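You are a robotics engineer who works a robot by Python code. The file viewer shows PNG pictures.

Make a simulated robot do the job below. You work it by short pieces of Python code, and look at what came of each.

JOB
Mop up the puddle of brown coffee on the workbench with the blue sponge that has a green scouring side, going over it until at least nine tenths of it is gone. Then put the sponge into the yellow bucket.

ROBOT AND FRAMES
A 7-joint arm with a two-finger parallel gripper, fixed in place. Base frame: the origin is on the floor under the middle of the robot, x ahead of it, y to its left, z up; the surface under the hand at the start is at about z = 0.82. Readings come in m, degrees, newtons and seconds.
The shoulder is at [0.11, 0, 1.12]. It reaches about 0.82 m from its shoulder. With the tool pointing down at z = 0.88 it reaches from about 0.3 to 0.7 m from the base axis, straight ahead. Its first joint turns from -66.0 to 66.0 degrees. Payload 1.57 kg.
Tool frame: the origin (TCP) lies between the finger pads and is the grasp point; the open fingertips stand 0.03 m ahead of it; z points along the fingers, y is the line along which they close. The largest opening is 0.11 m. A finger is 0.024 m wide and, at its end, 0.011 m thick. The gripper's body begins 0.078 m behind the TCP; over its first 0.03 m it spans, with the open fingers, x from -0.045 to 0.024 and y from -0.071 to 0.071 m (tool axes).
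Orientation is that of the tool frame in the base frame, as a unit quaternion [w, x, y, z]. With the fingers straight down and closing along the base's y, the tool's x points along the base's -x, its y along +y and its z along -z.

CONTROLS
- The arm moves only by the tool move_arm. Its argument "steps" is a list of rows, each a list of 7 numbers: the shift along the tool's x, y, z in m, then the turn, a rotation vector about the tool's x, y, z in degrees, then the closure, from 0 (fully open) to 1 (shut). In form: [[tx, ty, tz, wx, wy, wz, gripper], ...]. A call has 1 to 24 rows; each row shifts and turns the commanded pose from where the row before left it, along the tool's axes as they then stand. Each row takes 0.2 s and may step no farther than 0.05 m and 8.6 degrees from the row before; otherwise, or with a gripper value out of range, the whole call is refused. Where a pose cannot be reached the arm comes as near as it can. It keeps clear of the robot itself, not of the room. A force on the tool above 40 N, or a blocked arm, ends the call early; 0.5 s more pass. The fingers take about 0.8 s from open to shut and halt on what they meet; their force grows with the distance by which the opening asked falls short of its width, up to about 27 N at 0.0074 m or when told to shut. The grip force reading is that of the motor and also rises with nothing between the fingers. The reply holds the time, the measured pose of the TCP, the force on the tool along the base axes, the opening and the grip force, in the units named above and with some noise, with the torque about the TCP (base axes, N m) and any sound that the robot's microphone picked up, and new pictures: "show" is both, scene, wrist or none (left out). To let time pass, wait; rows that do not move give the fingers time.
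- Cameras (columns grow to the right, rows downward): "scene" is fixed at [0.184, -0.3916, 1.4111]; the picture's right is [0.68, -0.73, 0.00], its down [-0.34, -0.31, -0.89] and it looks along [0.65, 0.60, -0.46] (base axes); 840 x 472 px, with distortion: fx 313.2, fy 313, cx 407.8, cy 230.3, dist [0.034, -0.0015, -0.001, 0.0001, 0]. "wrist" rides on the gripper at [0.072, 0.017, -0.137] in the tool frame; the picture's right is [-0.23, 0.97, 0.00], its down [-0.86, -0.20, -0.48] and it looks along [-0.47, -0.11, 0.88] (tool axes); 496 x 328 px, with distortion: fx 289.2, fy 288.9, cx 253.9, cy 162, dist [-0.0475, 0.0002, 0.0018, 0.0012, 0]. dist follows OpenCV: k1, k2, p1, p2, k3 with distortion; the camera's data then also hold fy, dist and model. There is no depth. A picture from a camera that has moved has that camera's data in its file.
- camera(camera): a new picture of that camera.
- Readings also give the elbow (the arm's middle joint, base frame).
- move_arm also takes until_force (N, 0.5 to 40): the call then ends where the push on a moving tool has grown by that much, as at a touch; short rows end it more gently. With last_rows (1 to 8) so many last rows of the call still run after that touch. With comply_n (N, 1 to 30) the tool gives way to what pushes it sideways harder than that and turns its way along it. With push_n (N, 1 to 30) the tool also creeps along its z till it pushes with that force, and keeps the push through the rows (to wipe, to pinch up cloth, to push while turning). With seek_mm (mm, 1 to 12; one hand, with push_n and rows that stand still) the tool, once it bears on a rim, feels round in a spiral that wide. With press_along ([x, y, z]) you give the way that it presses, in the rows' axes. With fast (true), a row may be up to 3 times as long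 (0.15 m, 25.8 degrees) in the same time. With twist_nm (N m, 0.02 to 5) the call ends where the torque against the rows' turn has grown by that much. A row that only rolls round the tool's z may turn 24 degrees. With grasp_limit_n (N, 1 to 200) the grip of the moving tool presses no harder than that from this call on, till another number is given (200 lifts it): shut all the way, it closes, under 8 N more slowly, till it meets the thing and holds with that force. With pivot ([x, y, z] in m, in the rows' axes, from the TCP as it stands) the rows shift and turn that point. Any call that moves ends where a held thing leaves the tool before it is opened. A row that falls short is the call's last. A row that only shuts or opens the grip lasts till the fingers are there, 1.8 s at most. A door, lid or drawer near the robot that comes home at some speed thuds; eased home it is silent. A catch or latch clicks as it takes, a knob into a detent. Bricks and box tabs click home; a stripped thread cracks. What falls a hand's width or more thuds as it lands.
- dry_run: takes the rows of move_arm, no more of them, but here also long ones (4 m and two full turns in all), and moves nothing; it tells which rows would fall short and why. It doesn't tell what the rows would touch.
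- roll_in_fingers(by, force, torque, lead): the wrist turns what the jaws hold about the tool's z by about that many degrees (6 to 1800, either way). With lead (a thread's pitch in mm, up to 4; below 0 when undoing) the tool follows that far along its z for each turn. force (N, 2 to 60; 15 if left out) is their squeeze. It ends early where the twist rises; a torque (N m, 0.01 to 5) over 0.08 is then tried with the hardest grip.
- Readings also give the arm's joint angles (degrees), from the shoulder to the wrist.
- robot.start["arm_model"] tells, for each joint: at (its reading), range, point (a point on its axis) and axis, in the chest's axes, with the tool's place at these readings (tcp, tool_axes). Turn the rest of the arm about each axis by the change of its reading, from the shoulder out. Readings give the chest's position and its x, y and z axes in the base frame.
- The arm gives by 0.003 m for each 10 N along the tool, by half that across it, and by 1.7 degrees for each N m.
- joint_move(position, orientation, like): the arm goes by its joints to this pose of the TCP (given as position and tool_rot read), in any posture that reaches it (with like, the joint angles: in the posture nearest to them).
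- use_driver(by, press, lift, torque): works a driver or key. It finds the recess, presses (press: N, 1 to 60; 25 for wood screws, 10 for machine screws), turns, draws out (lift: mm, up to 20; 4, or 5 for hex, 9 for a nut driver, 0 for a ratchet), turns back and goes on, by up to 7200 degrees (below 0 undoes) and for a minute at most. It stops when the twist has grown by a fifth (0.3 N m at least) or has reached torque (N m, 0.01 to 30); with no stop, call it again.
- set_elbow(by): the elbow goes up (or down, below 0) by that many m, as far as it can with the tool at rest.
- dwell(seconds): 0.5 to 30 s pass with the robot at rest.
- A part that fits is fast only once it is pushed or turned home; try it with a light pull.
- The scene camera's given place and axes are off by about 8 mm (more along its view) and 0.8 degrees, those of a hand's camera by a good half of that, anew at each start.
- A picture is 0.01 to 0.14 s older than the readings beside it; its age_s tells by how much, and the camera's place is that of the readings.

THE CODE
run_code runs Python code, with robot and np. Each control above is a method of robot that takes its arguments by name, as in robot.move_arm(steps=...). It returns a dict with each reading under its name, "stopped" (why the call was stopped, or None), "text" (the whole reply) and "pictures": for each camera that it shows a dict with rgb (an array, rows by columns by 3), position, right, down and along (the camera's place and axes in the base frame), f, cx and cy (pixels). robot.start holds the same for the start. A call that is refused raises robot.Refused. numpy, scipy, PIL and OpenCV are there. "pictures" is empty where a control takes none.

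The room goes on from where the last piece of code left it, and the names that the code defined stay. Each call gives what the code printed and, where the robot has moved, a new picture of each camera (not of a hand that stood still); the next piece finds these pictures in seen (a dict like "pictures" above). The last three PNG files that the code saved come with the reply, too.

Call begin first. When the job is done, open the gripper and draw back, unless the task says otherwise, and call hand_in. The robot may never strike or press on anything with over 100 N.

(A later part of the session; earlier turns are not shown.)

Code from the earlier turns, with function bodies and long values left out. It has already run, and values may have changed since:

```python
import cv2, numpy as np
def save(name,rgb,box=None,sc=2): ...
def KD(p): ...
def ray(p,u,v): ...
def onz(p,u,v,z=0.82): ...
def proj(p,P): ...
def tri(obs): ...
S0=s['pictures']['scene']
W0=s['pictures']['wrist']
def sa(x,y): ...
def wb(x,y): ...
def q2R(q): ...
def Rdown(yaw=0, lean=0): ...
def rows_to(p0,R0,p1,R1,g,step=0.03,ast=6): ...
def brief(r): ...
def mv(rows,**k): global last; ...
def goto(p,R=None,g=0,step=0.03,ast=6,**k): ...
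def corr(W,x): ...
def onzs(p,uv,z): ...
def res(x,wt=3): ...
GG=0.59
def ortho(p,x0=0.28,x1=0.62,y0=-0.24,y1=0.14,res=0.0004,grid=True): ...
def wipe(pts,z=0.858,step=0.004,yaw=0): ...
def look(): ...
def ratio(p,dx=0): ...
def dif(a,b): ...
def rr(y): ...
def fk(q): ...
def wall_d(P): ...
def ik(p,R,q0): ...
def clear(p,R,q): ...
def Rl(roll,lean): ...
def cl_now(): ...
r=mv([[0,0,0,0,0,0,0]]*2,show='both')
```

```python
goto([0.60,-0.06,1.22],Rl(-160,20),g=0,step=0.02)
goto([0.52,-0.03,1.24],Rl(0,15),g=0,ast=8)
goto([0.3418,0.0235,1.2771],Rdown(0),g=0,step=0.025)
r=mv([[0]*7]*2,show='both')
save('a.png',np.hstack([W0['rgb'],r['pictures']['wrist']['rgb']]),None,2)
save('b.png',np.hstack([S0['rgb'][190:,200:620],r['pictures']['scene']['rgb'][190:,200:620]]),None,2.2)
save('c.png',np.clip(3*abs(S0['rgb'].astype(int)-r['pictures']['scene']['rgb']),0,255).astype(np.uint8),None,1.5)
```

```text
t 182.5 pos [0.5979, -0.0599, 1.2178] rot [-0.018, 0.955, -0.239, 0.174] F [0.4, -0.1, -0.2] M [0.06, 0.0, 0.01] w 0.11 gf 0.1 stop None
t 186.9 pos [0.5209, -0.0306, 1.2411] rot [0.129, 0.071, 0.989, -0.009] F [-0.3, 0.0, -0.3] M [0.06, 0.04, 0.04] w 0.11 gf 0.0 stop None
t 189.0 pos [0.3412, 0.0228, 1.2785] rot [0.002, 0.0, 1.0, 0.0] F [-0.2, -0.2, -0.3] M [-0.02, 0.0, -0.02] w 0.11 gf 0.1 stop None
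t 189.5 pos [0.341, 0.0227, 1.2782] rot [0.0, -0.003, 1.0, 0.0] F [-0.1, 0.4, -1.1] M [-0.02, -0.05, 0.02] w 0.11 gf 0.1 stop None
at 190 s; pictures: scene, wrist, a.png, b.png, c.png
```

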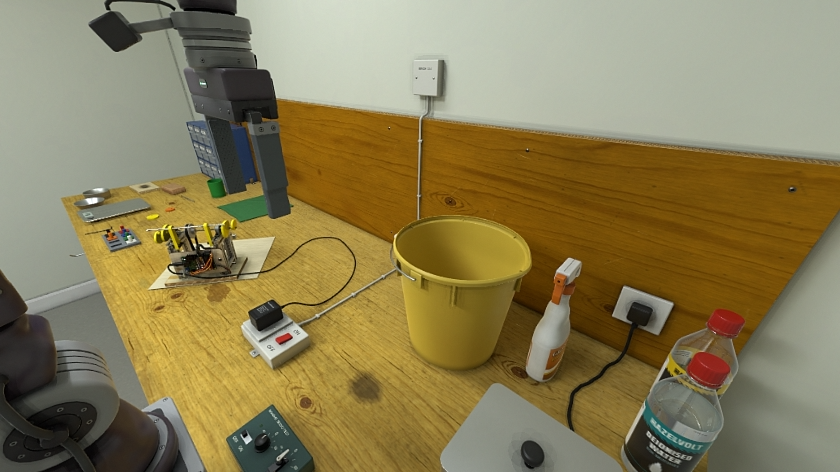

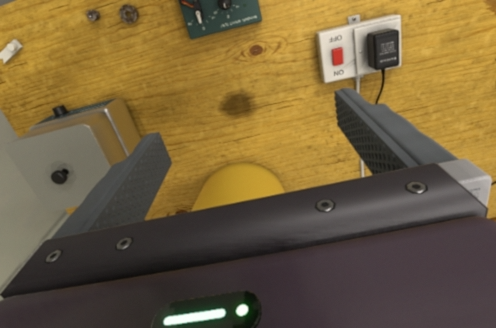

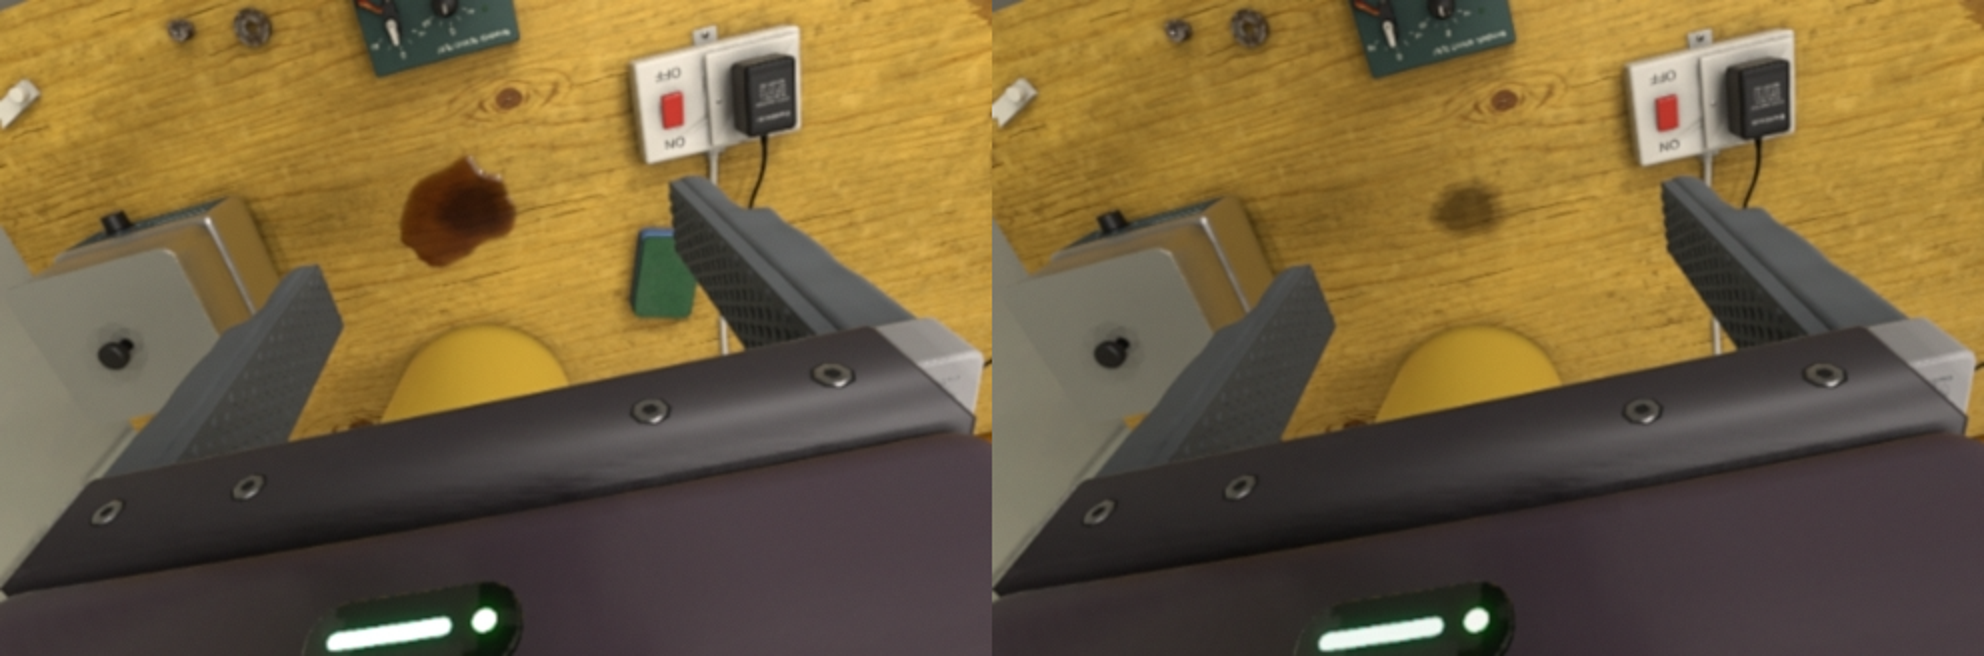

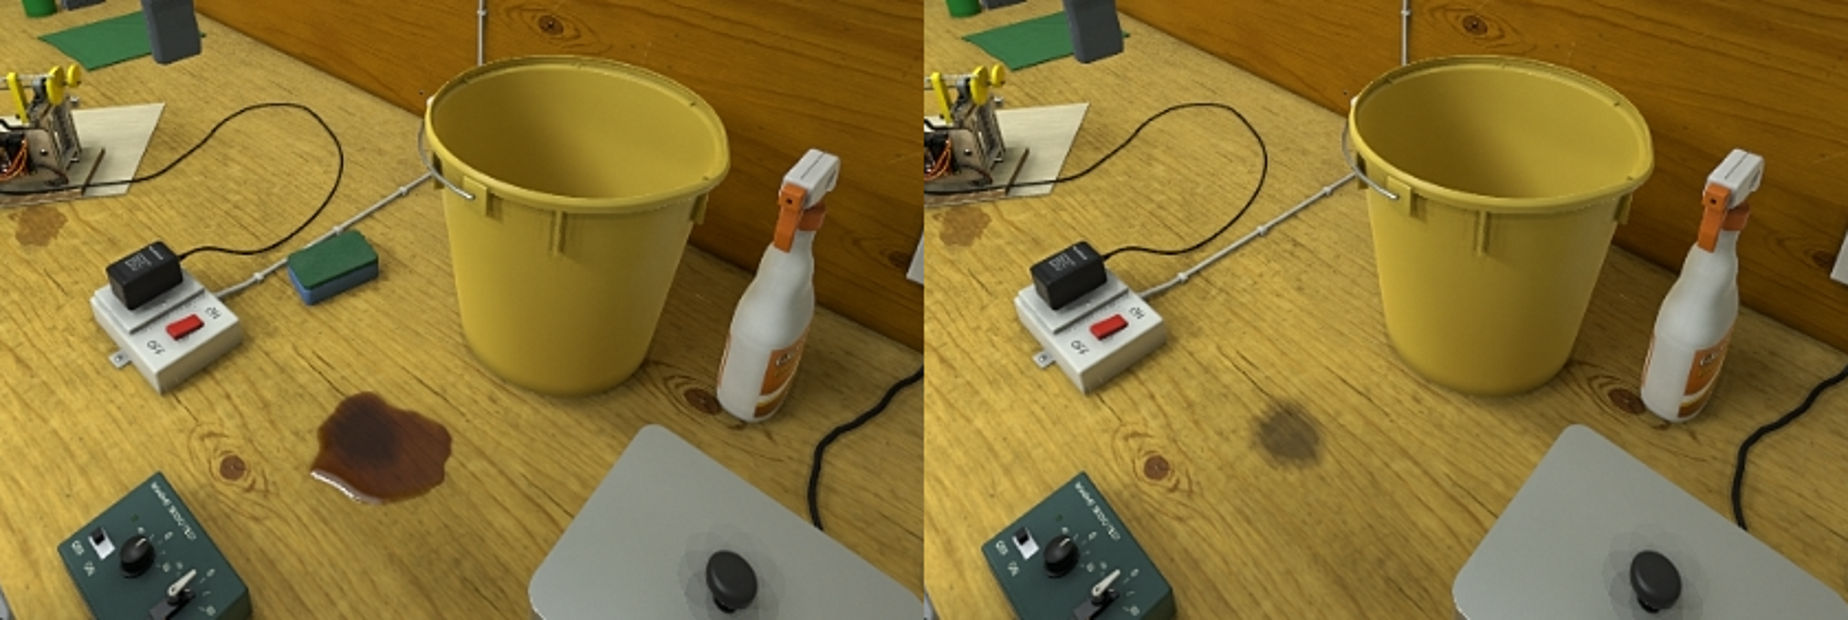

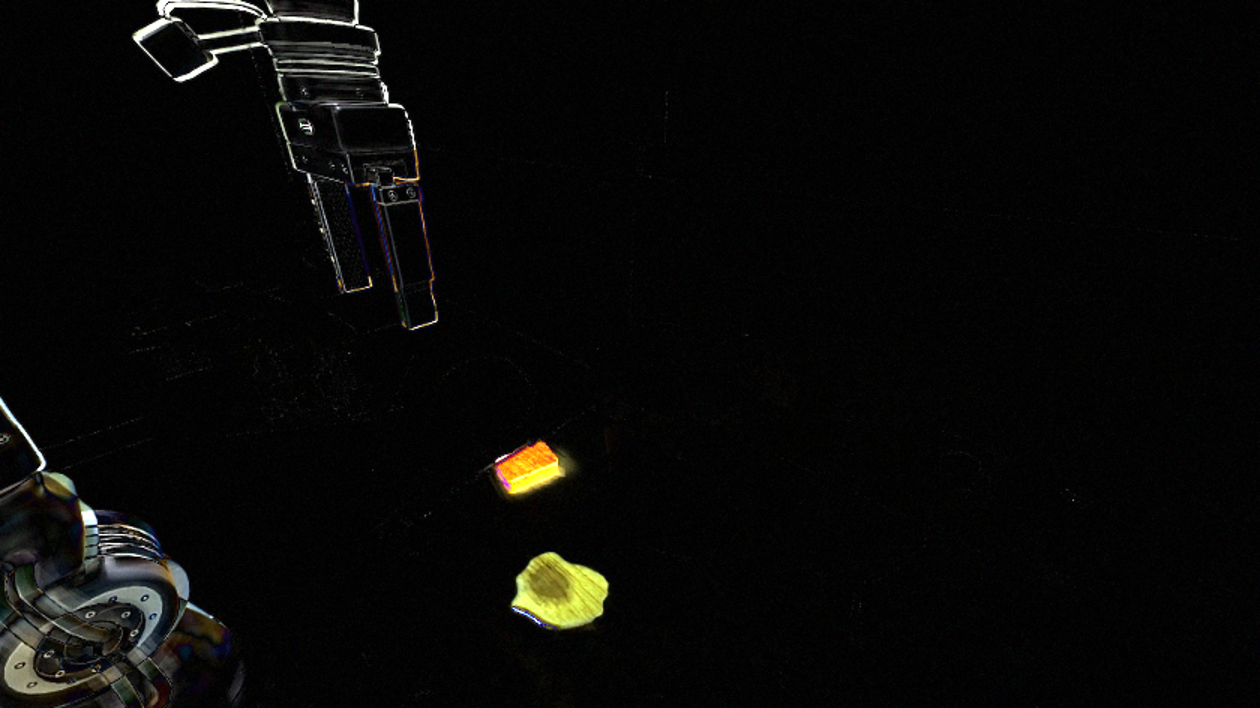

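Request:
hand_in()

```text
Handed in.
```

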